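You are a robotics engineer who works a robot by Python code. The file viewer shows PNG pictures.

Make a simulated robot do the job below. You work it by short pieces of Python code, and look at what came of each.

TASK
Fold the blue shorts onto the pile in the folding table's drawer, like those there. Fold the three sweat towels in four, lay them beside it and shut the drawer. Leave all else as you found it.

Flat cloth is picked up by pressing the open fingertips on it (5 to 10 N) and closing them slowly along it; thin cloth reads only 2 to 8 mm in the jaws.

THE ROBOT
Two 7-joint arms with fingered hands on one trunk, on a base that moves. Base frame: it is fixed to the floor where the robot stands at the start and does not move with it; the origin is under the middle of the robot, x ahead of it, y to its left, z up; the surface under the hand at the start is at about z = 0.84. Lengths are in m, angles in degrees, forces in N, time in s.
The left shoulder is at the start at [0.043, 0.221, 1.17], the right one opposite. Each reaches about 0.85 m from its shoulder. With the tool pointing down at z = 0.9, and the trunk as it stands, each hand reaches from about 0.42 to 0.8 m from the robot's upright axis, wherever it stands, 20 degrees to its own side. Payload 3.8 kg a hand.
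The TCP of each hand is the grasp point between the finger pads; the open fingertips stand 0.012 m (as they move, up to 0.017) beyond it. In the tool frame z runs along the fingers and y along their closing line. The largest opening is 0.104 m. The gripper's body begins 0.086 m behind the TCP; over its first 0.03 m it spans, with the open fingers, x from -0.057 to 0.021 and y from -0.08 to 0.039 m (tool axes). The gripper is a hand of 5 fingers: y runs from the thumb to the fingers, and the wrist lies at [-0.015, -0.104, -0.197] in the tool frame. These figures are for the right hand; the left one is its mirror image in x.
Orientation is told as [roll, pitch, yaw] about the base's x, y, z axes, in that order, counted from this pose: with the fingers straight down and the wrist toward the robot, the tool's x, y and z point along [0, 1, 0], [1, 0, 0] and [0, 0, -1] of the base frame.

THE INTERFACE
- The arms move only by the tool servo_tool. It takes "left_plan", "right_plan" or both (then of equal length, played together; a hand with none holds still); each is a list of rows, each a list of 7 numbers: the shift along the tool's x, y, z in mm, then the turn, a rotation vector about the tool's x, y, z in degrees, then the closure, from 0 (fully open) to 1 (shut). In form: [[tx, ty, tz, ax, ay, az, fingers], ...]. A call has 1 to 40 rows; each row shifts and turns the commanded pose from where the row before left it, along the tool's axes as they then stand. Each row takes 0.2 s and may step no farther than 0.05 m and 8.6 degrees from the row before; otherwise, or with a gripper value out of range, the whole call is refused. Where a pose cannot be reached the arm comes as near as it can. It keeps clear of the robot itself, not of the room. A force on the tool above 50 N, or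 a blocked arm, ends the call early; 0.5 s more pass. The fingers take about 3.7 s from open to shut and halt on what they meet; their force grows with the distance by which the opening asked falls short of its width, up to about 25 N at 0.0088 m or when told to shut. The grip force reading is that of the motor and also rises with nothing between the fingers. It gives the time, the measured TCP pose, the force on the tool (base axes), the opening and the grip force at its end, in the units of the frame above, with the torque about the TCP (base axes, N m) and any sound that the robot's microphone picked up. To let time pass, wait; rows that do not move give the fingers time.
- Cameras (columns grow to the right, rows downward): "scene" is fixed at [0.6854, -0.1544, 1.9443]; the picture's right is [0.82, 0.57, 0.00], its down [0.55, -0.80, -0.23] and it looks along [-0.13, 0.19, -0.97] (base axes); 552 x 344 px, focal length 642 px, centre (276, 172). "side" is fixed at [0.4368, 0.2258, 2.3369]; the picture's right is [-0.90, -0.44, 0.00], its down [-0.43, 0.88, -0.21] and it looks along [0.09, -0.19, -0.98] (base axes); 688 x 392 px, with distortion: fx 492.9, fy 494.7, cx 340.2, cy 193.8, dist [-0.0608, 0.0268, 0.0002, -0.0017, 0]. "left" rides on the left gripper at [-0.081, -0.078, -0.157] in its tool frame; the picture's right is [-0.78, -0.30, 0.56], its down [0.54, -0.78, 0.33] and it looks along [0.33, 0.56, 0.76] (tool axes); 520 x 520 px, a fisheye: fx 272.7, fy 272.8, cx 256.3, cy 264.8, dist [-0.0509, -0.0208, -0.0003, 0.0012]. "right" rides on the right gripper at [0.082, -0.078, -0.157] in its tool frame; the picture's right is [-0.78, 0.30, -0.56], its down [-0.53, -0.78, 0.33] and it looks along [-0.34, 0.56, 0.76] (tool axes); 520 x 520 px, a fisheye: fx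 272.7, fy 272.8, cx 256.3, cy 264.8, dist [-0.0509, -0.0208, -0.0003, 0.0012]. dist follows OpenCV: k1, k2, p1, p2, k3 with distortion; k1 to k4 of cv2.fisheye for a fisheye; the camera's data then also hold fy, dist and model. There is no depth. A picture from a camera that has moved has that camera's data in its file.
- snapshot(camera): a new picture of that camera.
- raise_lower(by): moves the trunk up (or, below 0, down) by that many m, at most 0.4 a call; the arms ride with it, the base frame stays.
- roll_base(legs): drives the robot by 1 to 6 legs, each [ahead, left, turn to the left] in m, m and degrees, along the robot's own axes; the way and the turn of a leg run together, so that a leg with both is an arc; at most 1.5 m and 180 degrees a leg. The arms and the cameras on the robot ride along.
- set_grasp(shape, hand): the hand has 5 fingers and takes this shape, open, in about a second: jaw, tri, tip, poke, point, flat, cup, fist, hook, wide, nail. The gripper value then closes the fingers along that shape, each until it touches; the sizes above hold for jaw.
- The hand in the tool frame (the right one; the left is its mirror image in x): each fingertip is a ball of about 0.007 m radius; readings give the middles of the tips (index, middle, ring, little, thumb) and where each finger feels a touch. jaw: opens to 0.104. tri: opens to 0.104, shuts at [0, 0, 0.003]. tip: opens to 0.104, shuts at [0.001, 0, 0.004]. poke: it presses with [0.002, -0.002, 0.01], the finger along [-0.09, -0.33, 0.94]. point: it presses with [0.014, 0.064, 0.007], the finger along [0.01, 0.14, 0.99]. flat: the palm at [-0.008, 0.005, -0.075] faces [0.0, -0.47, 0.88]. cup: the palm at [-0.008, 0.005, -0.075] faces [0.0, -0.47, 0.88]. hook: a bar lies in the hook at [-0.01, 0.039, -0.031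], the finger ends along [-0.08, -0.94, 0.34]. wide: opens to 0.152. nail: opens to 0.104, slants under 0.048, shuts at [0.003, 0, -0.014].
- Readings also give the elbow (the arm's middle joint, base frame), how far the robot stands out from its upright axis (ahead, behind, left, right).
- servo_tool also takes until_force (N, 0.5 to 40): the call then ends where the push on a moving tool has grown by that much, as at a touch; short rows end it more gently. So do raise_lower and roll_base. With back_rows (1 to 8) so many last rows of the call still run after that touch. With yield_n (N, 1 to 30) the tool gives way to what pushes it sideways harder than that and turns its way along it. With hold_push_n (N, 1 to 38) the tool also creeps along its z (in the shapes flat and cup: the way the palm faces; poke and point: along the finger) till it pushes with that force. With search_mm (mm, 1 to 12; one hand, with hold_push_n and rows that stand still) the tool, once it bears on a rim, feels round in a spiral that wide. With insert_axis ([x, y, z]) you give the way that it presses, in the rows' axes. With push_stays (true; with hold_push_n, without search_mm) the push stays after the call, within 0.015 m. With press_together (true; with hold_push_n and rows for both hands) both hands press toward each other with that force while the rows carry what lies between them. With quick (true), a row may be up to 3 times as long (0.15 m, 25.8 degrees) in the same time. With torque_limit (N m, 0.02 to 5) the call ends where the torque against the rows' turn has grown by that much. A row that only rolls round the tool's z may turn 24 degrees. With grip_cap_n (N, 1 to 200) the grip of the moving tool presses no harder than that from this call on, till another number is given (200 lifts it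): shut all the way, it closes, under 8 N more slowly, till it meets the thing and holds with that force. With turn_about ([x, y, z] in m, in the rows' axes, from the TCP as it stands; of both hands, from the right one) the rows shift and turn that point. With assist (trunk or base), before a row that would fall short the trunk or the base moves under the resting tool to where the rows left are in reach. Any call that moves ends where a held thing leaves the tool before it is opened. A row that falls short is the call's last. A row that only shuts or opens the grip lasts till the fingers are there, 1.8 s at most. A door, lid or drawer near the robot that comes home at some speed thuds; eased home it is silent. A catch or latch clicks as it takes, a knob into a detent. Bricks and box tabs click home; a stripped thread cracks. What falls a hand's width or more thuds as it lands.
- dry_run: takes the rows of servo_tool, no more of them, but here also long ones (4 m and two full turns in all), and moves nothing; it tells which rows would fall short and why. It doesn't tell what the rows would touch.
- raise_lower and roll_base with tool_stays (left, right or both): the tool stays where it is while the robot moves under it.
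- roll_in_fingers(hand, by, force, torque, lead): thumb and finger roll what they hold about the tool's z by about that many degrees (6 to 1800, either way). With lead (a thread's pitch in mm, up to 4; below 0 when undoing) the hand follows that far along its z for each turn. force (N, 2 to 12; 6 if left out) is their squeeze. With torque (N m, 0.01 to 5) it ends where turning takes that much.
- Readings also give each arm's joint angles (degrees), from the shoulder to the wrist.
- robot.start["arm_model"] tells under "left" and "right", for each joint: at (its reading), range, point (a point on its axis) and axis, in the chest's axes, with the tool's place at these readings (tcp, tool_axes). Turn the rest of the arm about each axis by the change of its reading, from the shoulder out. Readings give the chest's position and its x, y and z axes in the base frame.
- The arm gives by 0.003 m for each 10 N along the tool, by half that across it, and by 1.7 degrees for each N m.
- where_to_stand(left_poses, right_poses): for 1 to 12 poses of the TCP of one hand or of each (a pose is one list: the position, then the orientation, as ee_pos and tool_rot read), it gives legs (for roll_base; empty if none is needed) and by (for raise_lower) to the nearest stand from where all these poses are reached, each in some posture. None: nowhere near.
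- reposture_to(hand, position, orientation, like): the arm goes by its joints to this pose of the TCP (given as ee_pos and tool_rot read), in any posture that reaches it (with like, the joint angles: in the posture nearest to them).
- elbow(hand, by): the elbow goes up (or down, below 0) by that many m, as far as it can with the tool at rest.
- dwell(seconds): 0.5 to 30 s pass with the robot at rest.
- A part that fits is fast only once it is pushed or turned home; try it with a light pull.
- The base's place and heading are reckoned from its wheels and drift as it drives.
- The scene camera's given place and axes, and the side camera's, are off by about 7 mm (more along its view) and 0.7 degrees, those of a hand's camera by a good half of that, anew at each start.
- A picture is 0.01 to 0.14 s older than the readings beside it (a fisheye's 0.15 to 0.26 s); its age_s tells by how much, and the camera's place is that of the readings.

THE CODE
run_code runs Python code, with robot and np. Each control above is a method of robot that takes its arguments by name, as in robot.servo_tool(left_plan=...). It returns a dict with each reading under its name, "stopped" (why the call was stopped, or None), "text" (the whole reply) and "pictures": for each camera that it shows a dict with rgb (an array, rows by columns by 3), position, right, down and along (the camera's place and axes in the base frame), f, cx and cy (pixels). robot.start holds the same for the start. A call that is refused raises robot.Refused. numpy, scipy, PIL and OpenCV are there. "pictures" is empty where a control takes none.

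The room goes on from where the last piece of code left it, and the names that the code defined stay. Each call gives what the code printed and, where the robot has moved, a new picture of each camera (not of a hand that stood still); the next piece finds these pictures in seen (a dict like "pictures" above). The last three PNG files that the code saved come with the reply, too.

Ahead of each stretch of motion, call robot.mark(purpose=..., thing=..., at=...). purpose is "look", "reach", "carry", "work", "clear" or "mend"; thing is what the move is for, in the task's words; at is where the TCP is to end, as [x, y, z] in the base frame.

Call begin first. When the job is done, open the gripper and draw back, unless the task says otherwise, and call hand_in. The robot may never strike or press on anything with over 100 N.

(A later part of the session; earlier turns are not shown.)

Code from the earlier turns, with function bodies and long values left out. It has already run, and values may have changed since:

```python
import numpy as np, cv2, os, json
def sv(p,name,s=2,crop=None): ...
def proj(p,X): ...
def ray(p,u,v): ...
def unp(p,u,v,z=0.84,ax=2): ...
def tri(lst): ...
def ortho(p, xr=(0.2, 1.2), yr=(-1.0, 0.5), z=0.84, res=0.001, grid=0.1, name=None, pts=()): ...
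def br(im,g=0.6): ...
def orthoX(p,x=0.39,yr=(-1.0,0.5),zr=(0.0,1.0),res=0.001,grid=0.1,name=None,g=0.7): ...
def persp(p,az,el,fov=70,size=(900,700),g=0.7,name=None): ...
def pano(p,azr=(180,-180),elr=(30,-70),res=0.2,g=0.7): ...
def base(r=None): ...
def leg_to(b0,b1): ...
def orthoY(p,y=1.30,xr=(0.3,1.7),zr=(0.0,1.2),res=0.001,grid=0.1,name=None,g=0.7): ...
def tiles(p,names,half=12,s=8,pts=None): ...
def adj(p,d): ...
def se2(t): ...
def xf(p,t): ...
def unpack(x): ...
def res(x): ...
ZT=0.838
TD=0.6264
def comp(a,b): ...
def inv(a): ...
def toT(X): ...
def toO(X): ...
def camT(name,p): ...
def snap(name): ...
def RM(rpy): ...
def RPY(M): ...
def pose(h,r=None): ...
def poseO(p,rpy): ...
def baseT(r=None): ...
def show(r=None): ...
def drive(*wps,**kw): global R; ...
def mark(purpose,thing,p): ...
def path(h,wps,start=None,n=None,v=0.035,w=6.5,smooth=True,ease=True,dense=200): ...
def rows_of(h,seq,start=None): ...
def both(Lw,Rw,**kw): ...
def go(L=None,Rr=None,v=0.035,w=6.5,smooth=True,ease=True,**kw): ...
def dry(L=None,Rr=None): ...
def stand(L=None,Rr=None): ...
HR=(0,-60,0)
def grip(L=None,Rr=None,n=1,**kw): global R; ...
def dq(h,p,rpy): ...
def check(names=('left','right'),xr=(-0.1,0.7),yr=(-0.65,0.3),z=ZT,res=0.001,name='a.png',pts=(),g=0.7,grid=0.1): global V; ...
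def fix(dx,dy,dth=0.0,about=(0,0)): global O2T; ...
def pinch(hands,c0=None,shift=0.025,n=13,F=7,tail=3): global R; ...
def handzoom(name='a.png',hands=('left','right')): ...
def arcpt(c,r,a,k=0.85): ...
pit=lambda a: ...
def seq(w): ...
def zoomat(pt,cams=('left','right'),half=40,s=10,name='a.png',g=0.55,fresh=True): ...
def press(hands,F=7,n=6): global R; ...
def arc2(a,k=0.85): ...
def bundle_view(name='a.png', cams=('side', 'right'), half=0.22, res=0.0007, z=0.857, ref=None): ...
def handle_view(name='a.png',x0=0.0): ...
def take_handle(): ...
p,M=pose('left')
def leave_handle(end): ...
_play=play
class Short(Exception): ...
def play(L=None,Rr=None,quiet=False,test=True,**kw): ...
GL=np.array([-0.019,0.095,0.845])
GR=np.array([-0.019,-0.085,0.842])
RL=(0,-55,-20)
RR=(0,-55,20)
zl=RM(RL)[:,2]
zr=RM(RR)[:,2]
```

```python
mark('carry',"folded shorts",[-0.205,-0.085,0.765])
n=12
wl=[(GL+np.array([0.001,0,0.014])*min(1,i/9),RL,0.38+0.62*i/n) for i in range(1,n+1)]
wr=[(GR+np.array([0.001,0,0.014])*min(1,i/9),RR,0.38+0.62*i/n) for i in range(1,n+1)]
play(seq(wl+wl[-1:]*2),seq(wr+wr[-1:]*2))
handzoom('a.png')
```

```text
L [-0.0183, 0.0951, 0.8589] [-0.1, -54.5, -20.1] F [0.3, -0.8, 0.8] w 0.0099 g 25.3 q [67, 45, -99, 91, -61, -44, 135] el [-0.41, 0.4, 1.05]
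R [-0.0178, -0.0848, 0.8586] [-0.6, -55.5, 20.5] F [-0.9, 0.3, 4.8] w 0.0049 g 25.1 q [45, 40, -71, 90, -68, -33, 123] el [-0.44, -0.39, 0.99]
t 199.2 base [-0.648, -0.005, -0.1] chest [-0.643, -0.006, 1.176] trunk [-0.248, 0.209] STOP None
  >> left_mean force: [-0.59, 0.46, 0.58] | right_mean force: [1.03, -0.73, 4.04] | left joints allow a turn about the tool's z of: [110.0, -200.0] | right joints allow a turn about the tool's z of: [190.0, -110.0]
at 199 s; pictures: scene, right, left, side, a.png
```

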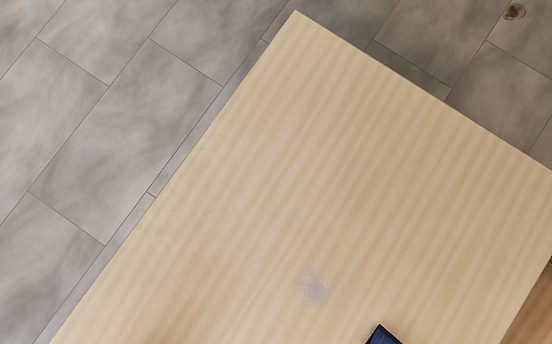

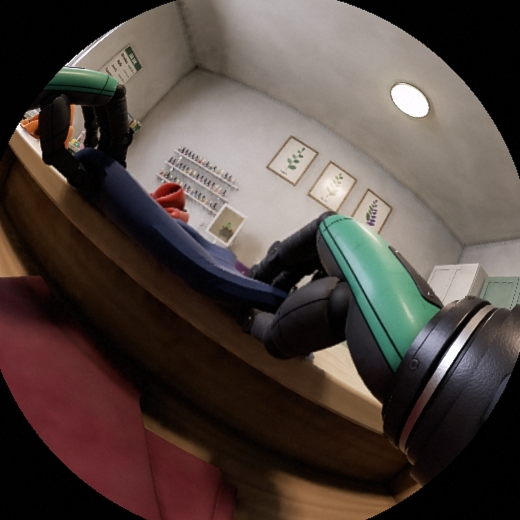

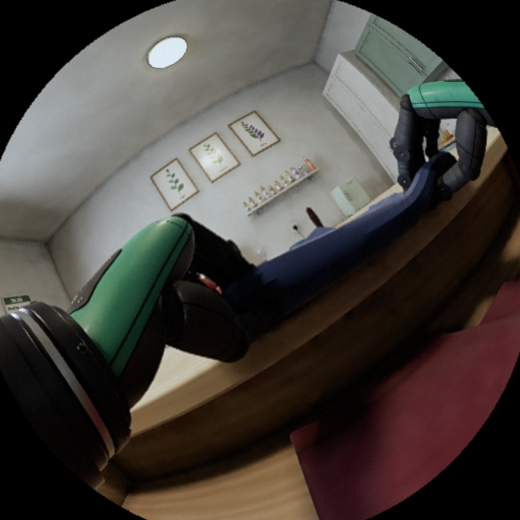

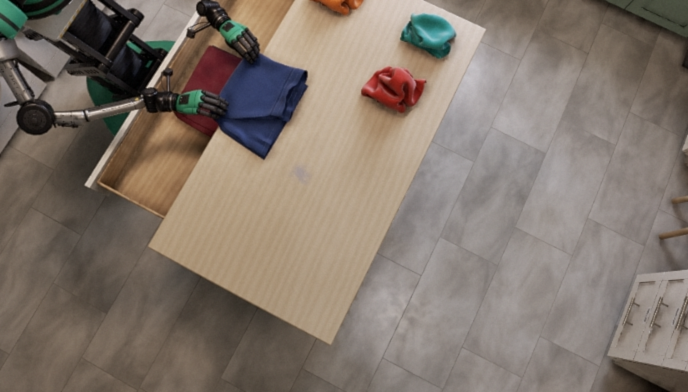

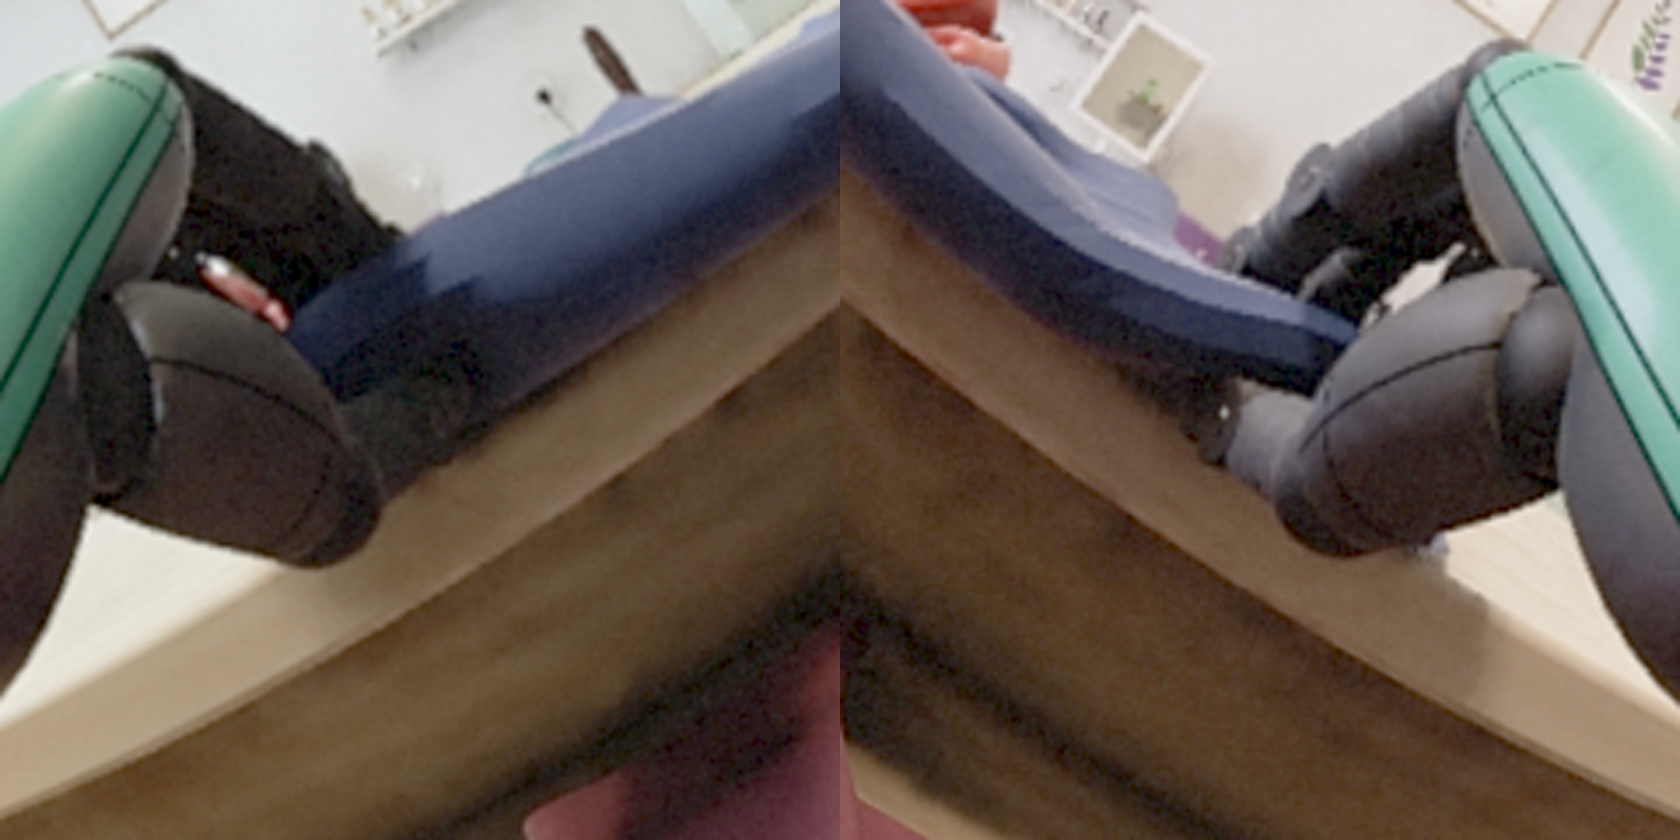

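```python
def two(ws,yl=0.095,yr=-0.085,yaw=20):
    return dict(L=[((x,yl,z),(0,pt,-yaw),c) for x,z,pt,c in ws],Rr=[((x,yr,z),(0,pt,yaw),c) for x,z,pt,c in ws])
go(**two([(-0.035,0.866,-52,1),(-0.075,0.862,-42,1),(-0.125,0.84,-28,1),(-0.16,0.81,-15,1)]),v=0.016,w=4)
check(('side','left','right'),z=0.78,xr=(-0.35,0.15),yr=(-0.25,0.25),res=0.0008,grid=0.05)
```

```text
L [-0.1591, 0.0945, 0.8092] [-0.1, -14.9, -19.6] F [0.2, -0.9, -0.9] w 0.0068 g 24.8 q [84, 53, -112, 119, 7, -47, 88] el [-0.41, 0.43, 1.12]
R [-0.1614, -0.0855, 0.8089] [0.1, -14.3, 20.1] F [0.2, 0.8, -0.6] w 0.0015 g 25.0 q [60, 52, -86, 118, 10, -51, 70] el [-0.44, -0.44, 1.05]
t 202.4 base [-0.648, -0.005, -0.1] chest [-0.643, -0.006, 1.175] trunk [-0.248, 0.209] STOP None
  >> left joints allow a turn about the tool's z of: [60.0, -120.0] | right joints allow a turn about the tool's z of: [90.0, -40.0]
at 203 s; pictures: scene, right, left, side, a.png
```

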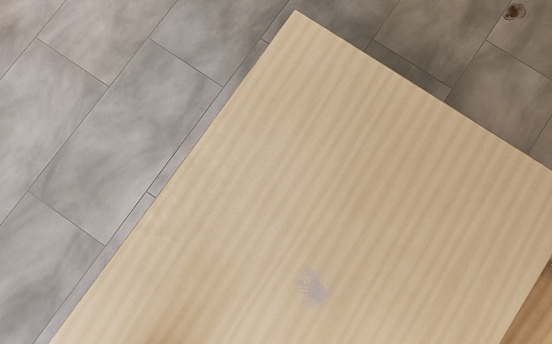

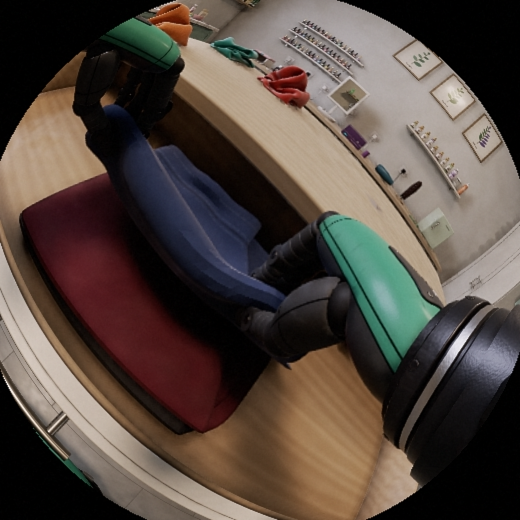

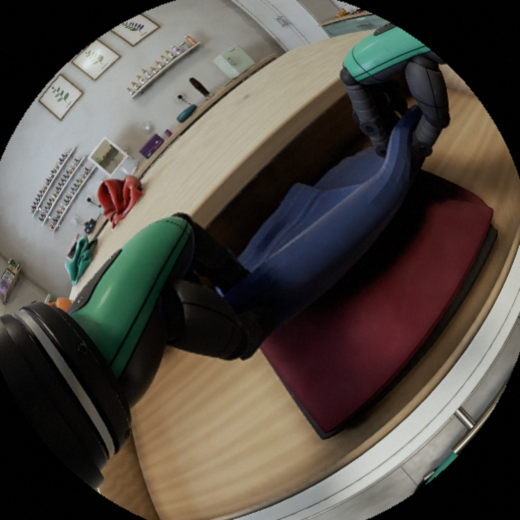

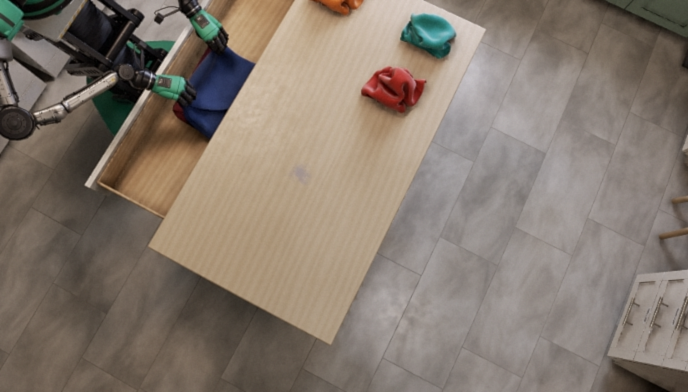

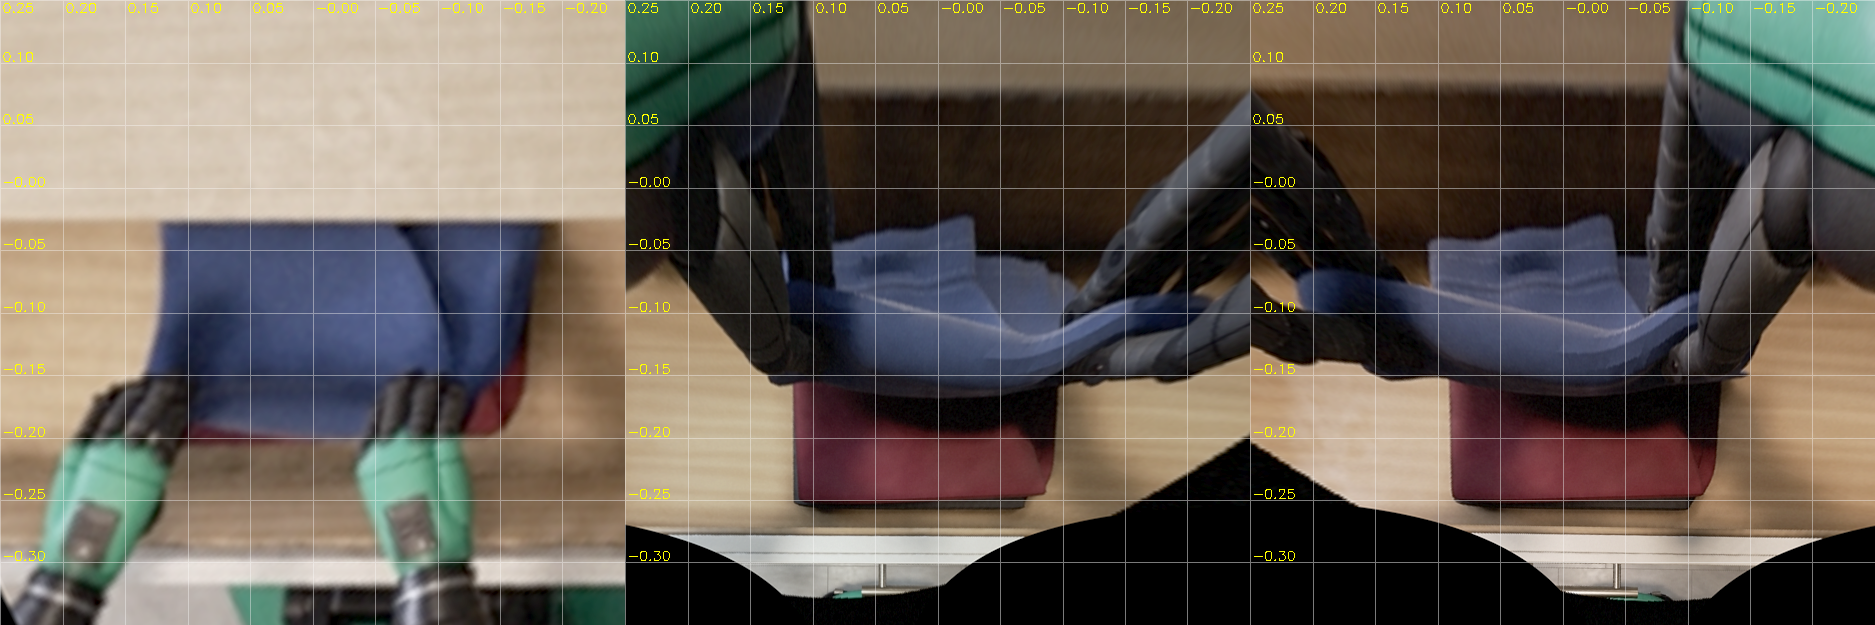

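```python
def o2(cam,px,py,xr,yr,res,z,off=0):
    # ortho pixel -> picture pixel
    X=np.array([xr[1]-py*res,yr[1]-(px-off)*res,z]); u,v=proj(cam,X); return (cam,u,v)
kw=dict(xr=(-0.35,0.15),yr=(-0.25,0.25),res=0.0008,z=0.78)
print('pile front left',tri([o2(V['left'],797,498,off=625,**kw),o2(V['right'],1453,498,off=1250,**kw)]))
print('pile front right',tri([o2(V['left'],1022,497,off=625,**kw),o2(V['right'],1688,497,off=1250,**kw)]))
print('waist right corner',tri([o2(V['left'],973,215,off=625,**kw),o2(V['right'],1610,215,off=1250,**kw)]))
print('waist left',unp(*o2(V['right'],1430,240,off=1250,**kw),0.735))
```

```text
pile front left (array([-0.23326739,  0.13017051,  0.72889368]), [0.21220795476721205, 0.17815527890448937])
pile front right (array([-0.22501668, -0.12491197,  0.70498185]), [0.24411502019623246, 0.2835791248019589])
waist right corner (array([ 0.00601263, -0.03703963,  0.76345879]), [0.030465301973152104, 0.031080079955840723])
waist left [0.02886493 0.14863465 0.735     ]
at 203 s; pictures: none, as the robot has not moved
```

```python
go(**two([(-0.183,0.785,-10,1),(-0.197,0.768,-8,1)],yl=0.093,yr=-0.087),v=0.01,w=3)
mark('clear',"folded shorts",[-0.2,-0.12,0.93])
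n=7
ws=[(-0.197-0.008*i/n,0.768+0.004*i/n,-8+6*i/n,1-0.36*i/n) for i in range(1,n+1)]+[(-0.205,0.772,-2,0.64),(-0.208,0.782,-2,0.64),(-0.212,0.80,-2,0.64),(-0.214,0.825,-2,0.64)]
t=two(ws,yl=0.093,yr=-0.087)
t['L']+=[((-0.21,0.10,0.855),(0,-2,-18),0.64),((-0.205,0.115,0.885),(0,-2,-14),0.6),((-0.20,0.135,0.91),(0,-2,-10),0.6),((-0.195,0.15,0.925),(0,-2,-7),0.6)]
t['Rr']+=[((-0.21,-0.094,0.855),(0,-2,18),0.64),((-0.205,-0.11,0.885),(0,-2,14),0.6),((-0.20,-0.13,0.91),(0,-2,10),0.6),((-0.195,-0.15,0.925),(0,-2,7),0.6)]
play(seq(t['L']),seq(t['Rr']))
check(('side','left','right'),z=0.745,xr=(-0.35,0.15),yr=(-0.25,0.25),res=0.0008,grid=0.05)
```

```text
L [-0.1968, 0.0928, 0.7676] [-0.0, -8.4, -20.2] F [0.6, -0.9, -0.2] w 0.0057 g 24.8 q [82, 51, -115, 119, 9, -48, 87] el [-0.41, 0.43, 1.11]
R [-0.1962, -0.0869, 0.7676] [0.2, -8.2, 20.2] F [0.9, 0.8, -0.4] w 0.0008 g 25.2 q [58, 51, -90, 117, 11, -52, 71] el [-0.44, -0.44, 1.04]
t 205.3 base [-0.648, -0.005, -0.1] chest [-0.643, -0.006, 1.175] trunk [-0.248, 0.209] STOP None
  >> left joints allow a turn about the tool's z of: [50.0, -120.0] | right joints allow a turn about the tool's z of: [120.0, -40.0]
L [-0.1952, 0.1495, 0.9262] [0.0, -2.0, -6.9] F [0.3, -0.1, 0.1] w 0.0407 g 0.0 q [107, 64, -110, 133, 48, -64, 74] el [-0.45, 0.46, 1.19]
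R [-0.1958, -0.1494, 0.9261] [-0.2, -1.9, 6.9] F [0.2, -0.6, -0.5] w 0.0395 g 0.0 q [75, 62, -77, 132, 43, -74, 66] el [-0.45, -0.47, 1.12]
t 208.9 base [-0.648, -0.005, -0.1] chest [-0.642, -0.006, 1.173] trunk [-0.248, 0.209] STOP None
  >> left joints allow a turn about the tool's z of: [220.0, -110.0] | right joints allow a turn about the tool's z of: [100.0, -230.0]
at 209 s; pictures: scene, right, left, side, a.png
```

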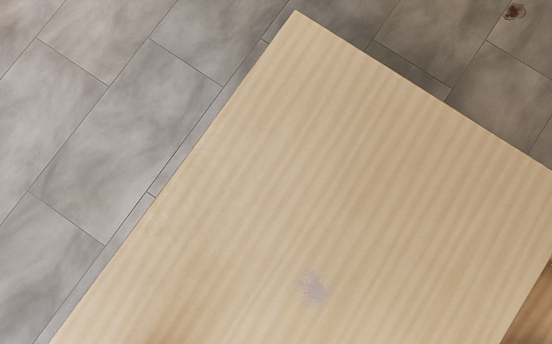

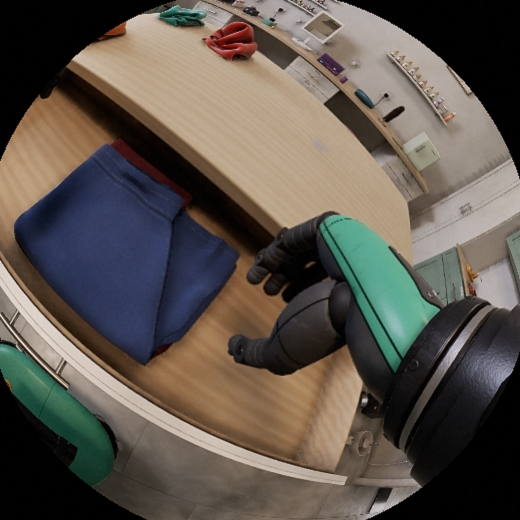

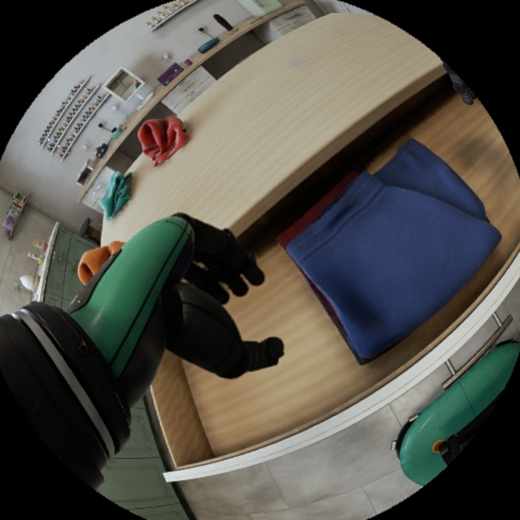

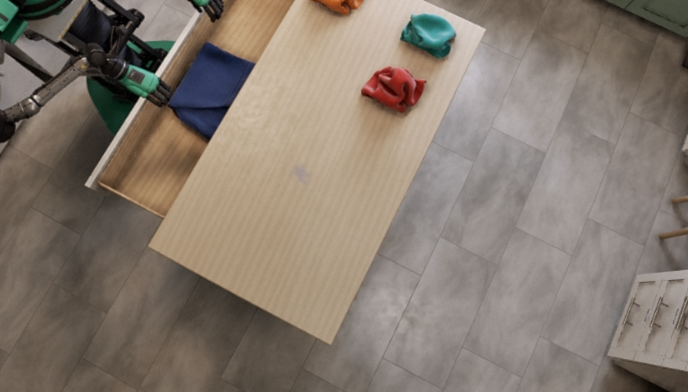

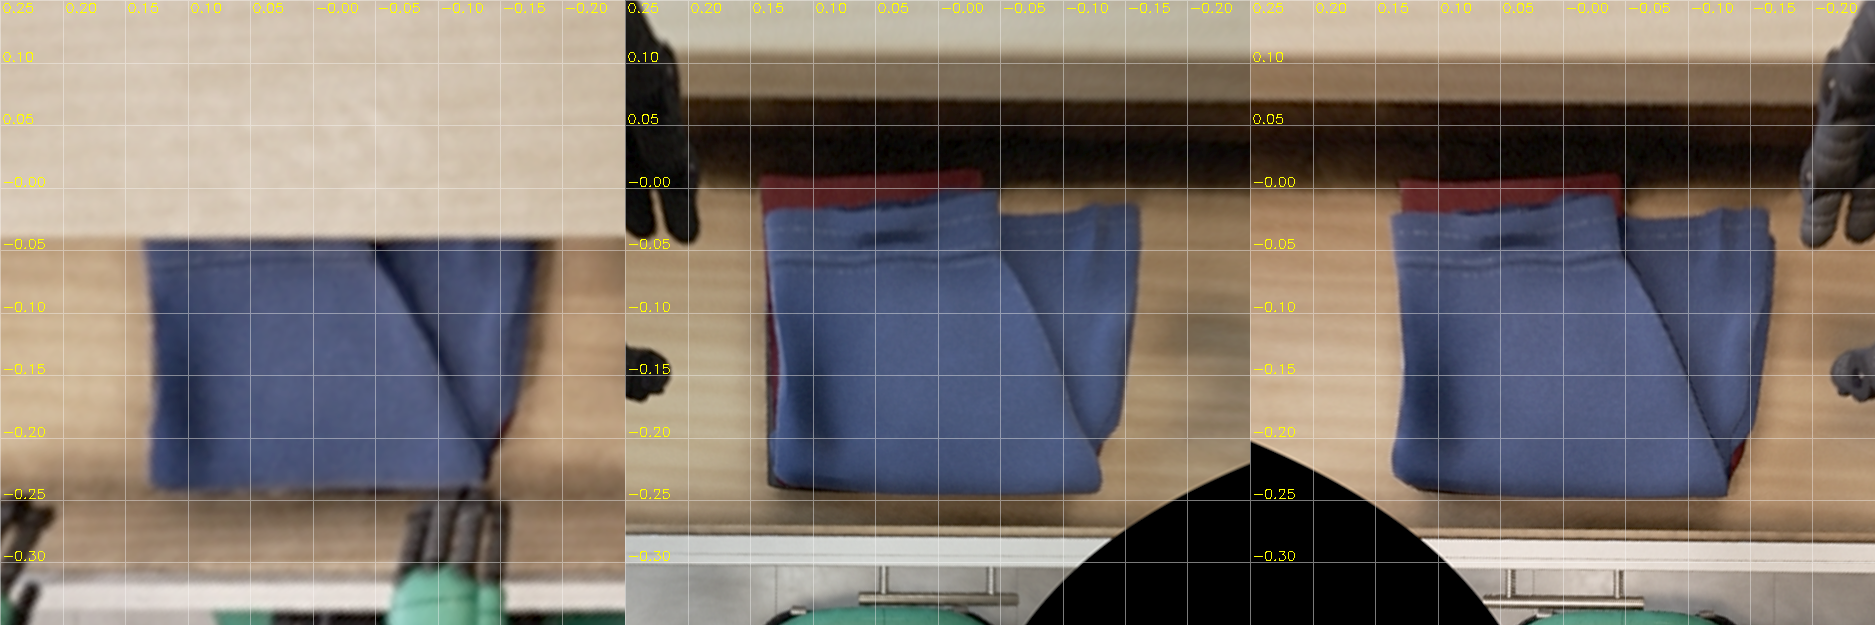

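```python
PUSH=(0,-55,10); yp=-0.36
wp=[((-0.26,-0.28,0.92),(0,-8,12),0.8),((-0.345,yp,0.875),(0,-25,12),0.95),((-0.35,yp,0.81),(0,-48,10),1.0),((-0.33,yp,0.785),PUSH,1.0)]
dry(Rr=wp+[((-0.2,yp,0.785),PUSH,1.0),((-0.01,yp,0.785),PUSH,1.0)])
sv(br(snap('side')['rgb'],0.6)[0:130,290:480],'a.png',8)
```

```text
right hand would fall short: row 2, 3, 6 (row 2: joint 4 at its end (1 is at the shoulder); short by 0.126 m and 17.0 degrees; another posture of the arm reaches the last pose; with assist the robot looks for a place from which the rows are in reach)
right fingertips at the last pose, as now bent (base frame): [[1.023, 0.114, 0.805], [1.021, 0.131, 0.805], [1.022, 0.147, 0.807], [1.028, 0.164, 0.816], [1.055, 0.124, 0.76]]
at 209 s; pictures: scene, side, a.png
```

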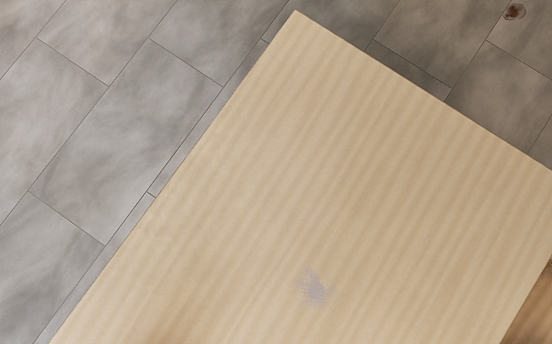

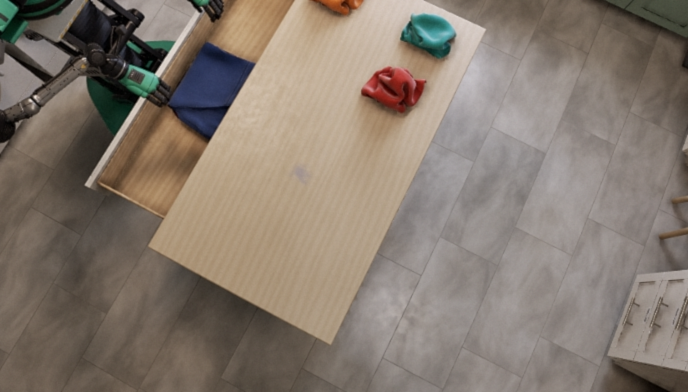

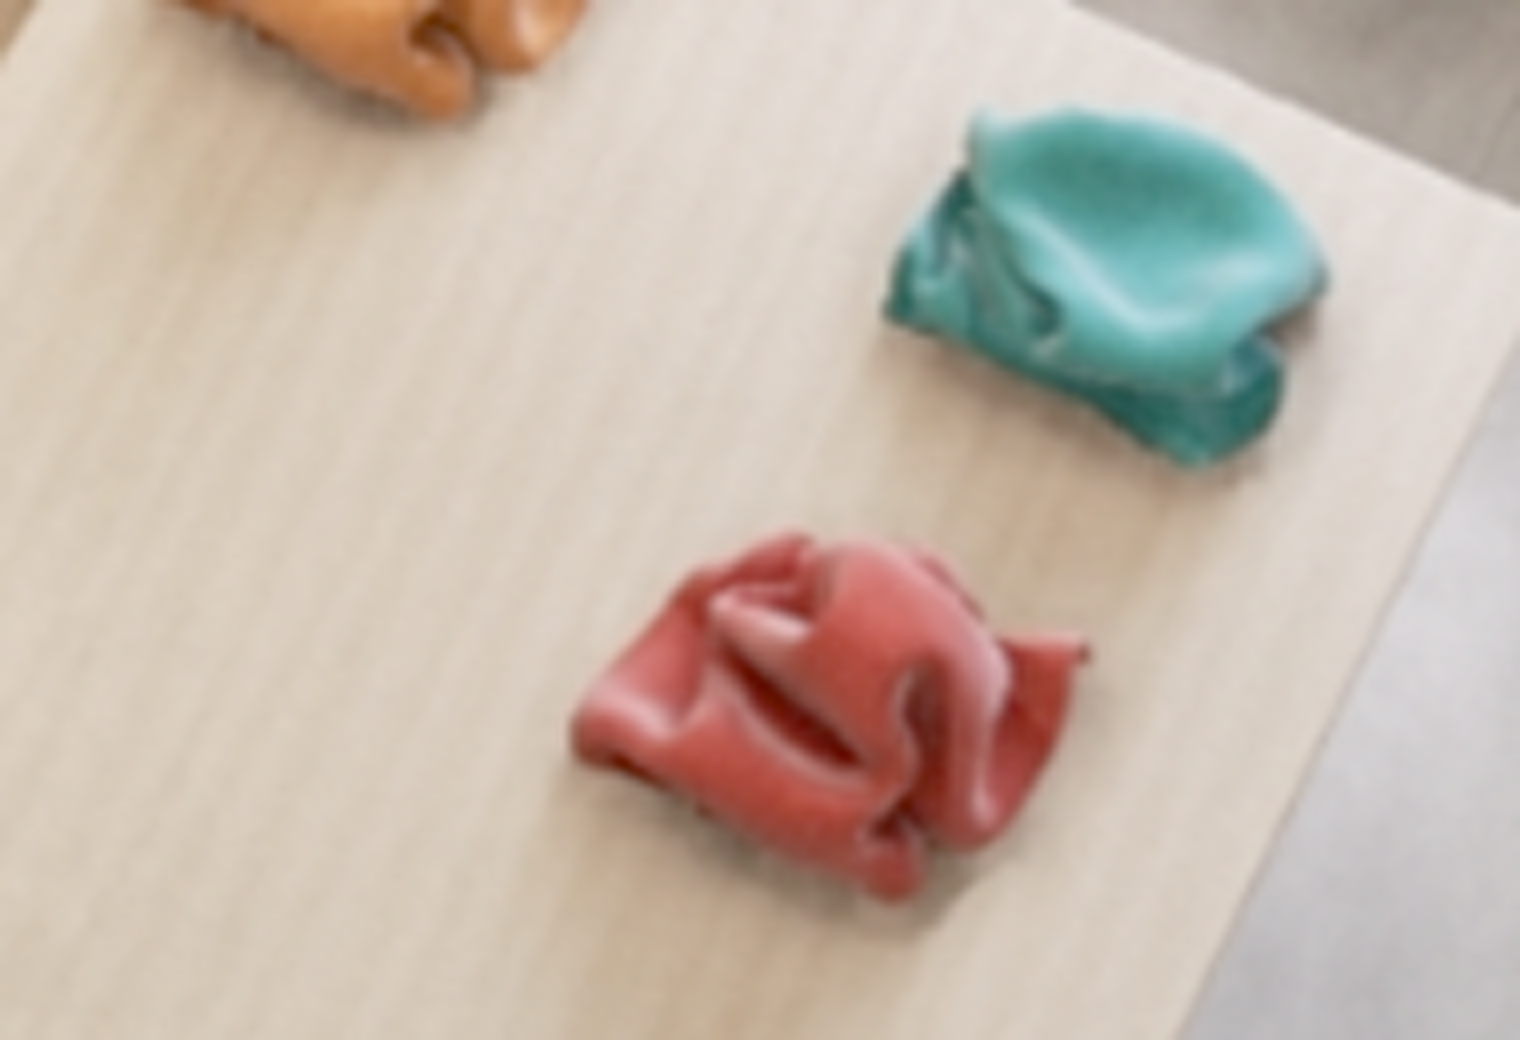

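```python
yp=-0.20
wp1=[((-0.26,-0.17,0.905),(0,4,5),0.8),((-0.335,yp,0.865),(0,10,3),0.95),((-0.352,yp,0.82),(0,10,0),1.0),((-0.348,yp,0.785),(0,8,0),1.0)]
wp2=[((-0.25,yp,0.785),(0,-8,0),1.0),((-0.15,yp,0.785),(0,-32,0),1.0),((-0.05,yp,0.783),(0,-55,0),1.0),((-0.035,yp,0.783),(0,-57,0),1.0)]
r=dry(Rr=wp1+wp2+[((-0.008,yp,0.783),(0,-57,0),1.0)])
if 'every row' in r['text']:
    mark('reach',"drawer",wp1[-1][0])
    go(L=[((-0.13,0.17,0.99),(0,0,-5),0.5)],Rr=wp1,v=0.028,quiet=True)
    mark('work',"drawer",(-0.01,yp,0.783))
    go(Rr=wp2,v=0.02,w=5)
    go(Rr=[((-0.002,yp,0.783),(0,-57,0),1.0)],v=0.005,ease=False,until_force=8)
```

```text
right hand would fall short: row 2, 3, 4 (row 2: joint 4 at its end (1 is at the shoulder); short by 0.062 m and 4.0 degrees; another posture of the arm reaches the last pose; with assist the robot looks for a place from which the rows are in reach)
right fingertips at the last pose, as now bent (base frame): [[1.014, -0.043, 0.804], [1.015, -0.026, 0.804], [1.019, -0.01, 0.806], [1.029, 0.006, 0.814], [1.046, -0.038, 0.757]]
at 209 s; pictures: scene, side
```

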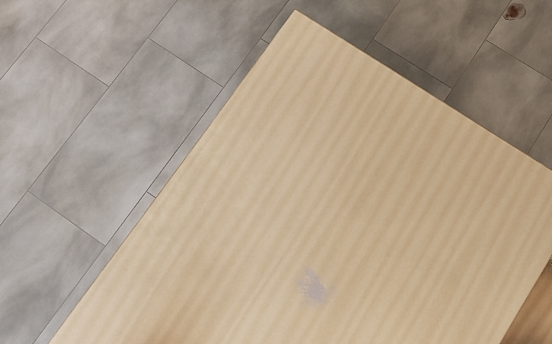

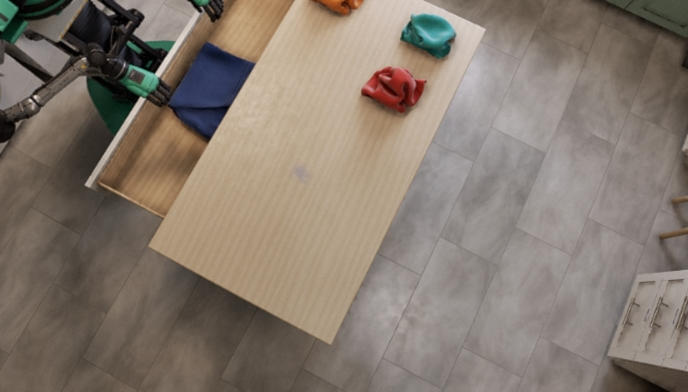

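```python
yp=-0.26
wp1=[((-0.335,-0.21,0.89),(0,0,5),0.8),((-0.352,yp,0.83),(0,-12,3),1.0),((-0.345,yp,0.785),(0,-35,0),1.0)]
wp2=[((-0.25,yp,0.785),(0,-48,0),1.0),((-0.10,yp,0.783),(0,-55,0),1.0)]
sh=np.array([0.095,0,0])
r=dry(Rr=[(np.array(p)+sh,a,c) for p,a,c in wp1+wp2])
if 'every row' in r['text']:
    mark('reach',"drawer",wp1[-1][0])
    drive((-0.743,-0.005,0))
    go(L=[((-0.22,0.17,0.99),(0,0,-5),0.5)],Rr=wp1,v=0.028,quiet=True)
    mark('work',"drawer",(-0.01,yp,0.783))
    go(Rr=wp2,v=0.02,w=5)
```

```text
every row is in reach
right fingertips at the last pose, as now bent (base frame): [[1.013, 0.018, 0.803], [1.013, 0.035, 0.803], [1.017, 0.05, 0.806], [1.027, 0.066, 0.814], [1.046, 0.022, 0.758]]
L [-0.2895, 0.1506, 0.9252] [0.0, -1.9, -6.8] F [0.1, -0.2, 0.0] w 0.0407 g 0.0 q [107, 64, -110, 133, 48, -64, 74] el [-0.55, 0.47, 1.19]
R [-0.2894, -0.1482, 0.9252] [-0.2, -1.8, 7.1] F [0.0, -0.3, -0.1] w 0.0395 g 0.1 q [75, 62, -77, 132, 43, -74, 66] el [-0.54, -0.47, 1.12]
t 210.7 base [-0.742, -0.007, -0.0] chest [-0.736, -0.006, 1.174] trunk [-0.245, 0.211] STOP None
L [-0.2216, 0.1695, 0.9908] [0.0, -0.2, -4.9] F [0.1, -0.2, -0.1] w 0.0509 g 0.1 q [114, 59, -106, 117, 65, -64, 61] el [-0.53, 0.45, 1.21]
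R [-0.1021, -0.2613, 0.7829] [-0.4, -54.6, 0.1] F [-6.5, -1.0, 1.4] w 0.0 g 2.2 q [54, 47, -91, 78, -62, -54, 139] el [-0.54, -0.42, 1.02]
t 217.2 base [-0.742, -0.007, -0.0] chest [-0.738, -0.006, 1.173] trunk [-0.245, 0.211] STOP None
  >> right_touch: [-, [-0.0109, 0.0214, 0.0008], -, -, -] | right joints allow a turn about the tool's z of: [230.0, -120.0]
at 217 s; pictures: scene, right, left, side
```

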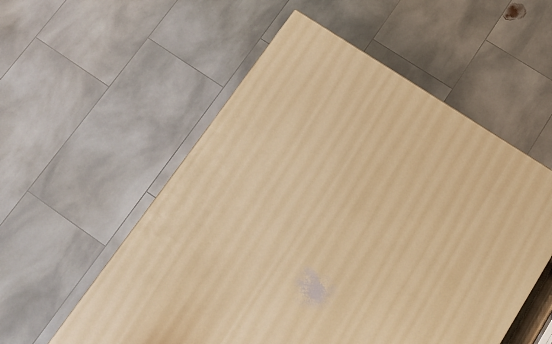

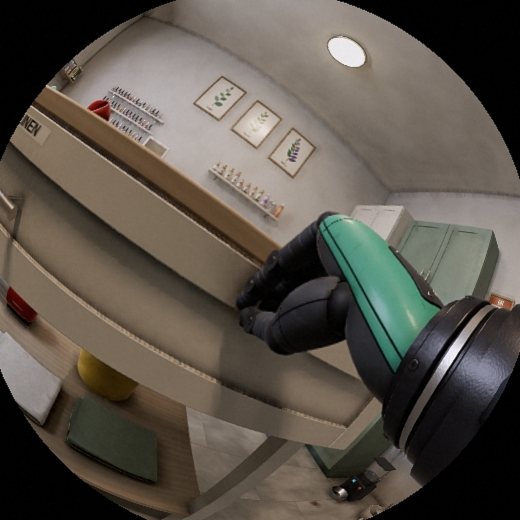

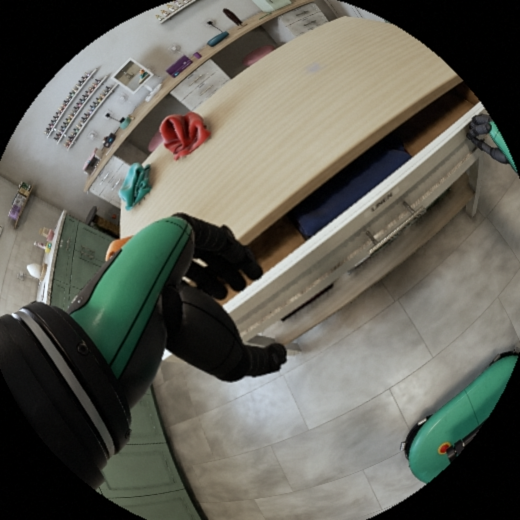

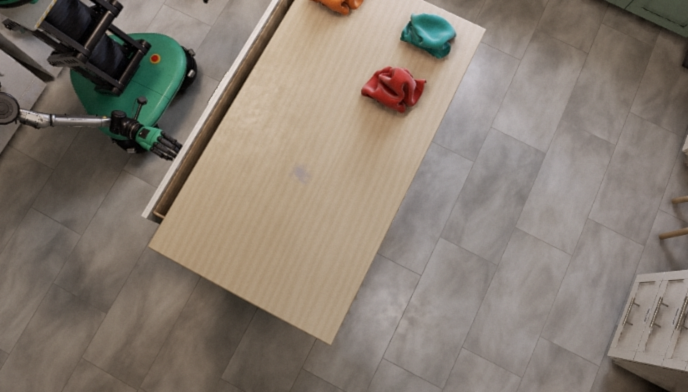

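```python
R=robot.roll_base(legs=[[0.10,0,0]],until_force=7); show()
handle_view('a.png')
```

```text
L [-0.1306, 0.1701, 0.9906] [0.0, -0.2, -4.9] F [0.0, -0.4, -0.1] w 0.0509 g 0.1 q [114, 59, -106, 117, 65, -64, 61] el [-0.44, 0.45, 1.21]
R [-0.0134, -0.2597, 0.7827] [-0.3, -54.6, 0.1] F [-4.7, -0.4, 0.9] w 0.0 g 2.8 q [54, 47, -91, 79, -62, -54, 139] el [-0.45, -0.42, 1.02]
t 221.9 base [-0.65, -0.008, -0.3] chest [-0.646, -0.006, 1.173] trunk [-0.245, 0.211] STOP stopped in leg 1: the force on the tool changed by as much as was asked; the commanded pose now lies on the row's line, as far along as the tool got
  >> right_touch: [-, [-0.0114, 0.026, -0.0054], -, -, -] | heard: thud | stopped in leg 1: the force on the tool changed by as much as was asked; the commanded pose now lies on the row's line, as far along as the tool got
at 222 s; pictures: scene, right, left, side, a.png
```

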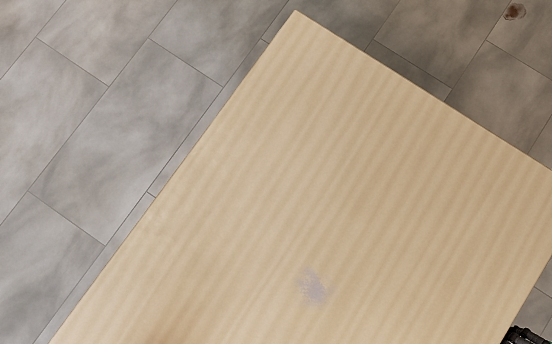

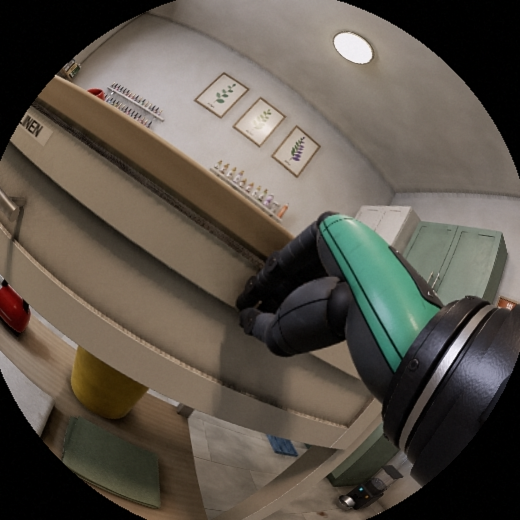

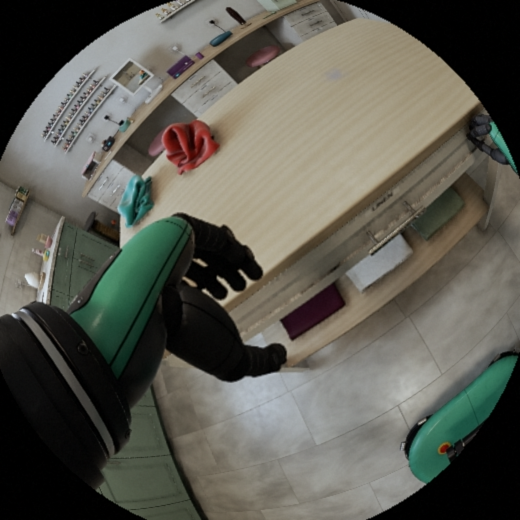

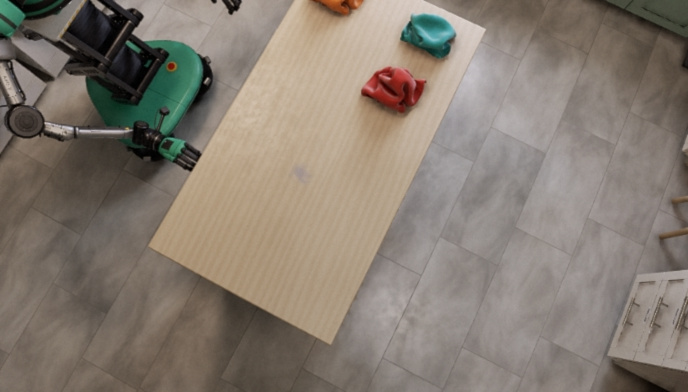

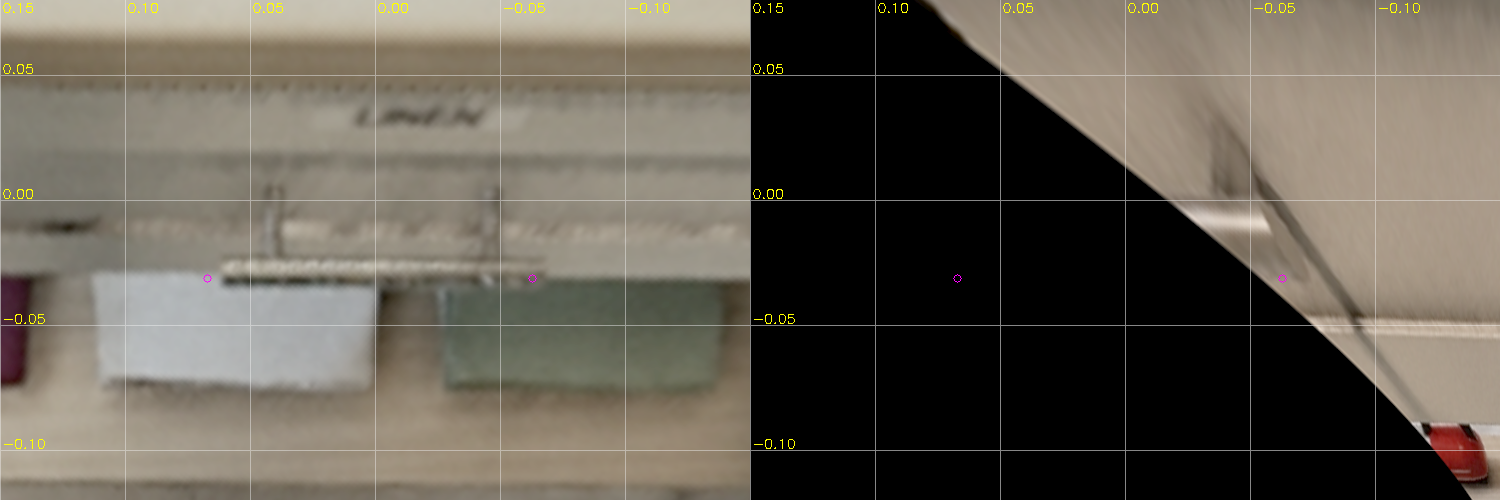

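```python
fix(-0.001,0.005)
mark('reach',"red towel",[0.33,0.02,1.02])
go(L=[((-0.03,0.23,1.02),(0,0,-5),0.45)],Rr=[((-0.06,-0.255,0.80),(0,-52,0),0.95),((-0.09,-0.20,0.92),(0,-25,5),0.7),((-0.03,-0.08,1.02),(0,0,10),0.45)],quiet=True)
drive((-0.30,0.08,0))
check(z=ZT,xr=(-0.1,0.7),yr=(-0.3,0.65),res=0.001,name='b.png',pts=[(0,-0.5734),(TD,-0.5734),(0,0.5734),(TD,0.5734)])
T1=dict(V); T1['side']=snap('side')
zoomat((0.44,0.24,0.87),cams=(V['left'],V['right']),half=85,s=5.5,g=0.8)
```

```text
L [0.3228, 0.3177, 1.0202] [-0.1, -0.1, -4.7] F [0.0, -0.3, 0.0] w 0.0559 g 0.1 q [112, 52, -103, 91, 77, -59, 39] el [-0.06, 0.52, 1.22]
R [0.3254, 0.0083, 1.0193] [-0.1, -0.3, 10.3] F [-0.2, -0.0, 0.0] w 0.0551 g 0.1 q [97, 33, -83, 87, 64, -70, 46] el [0.01, -0.27, 1.18]
t 229.4 base [-0.295, 0.083, 0.3] chest [-0.294, 0.085, 1.174] trunk [-0.246, 0.211] STOP None
at 229 s; pictures: scene, right, left, side, b.png, a.png
```

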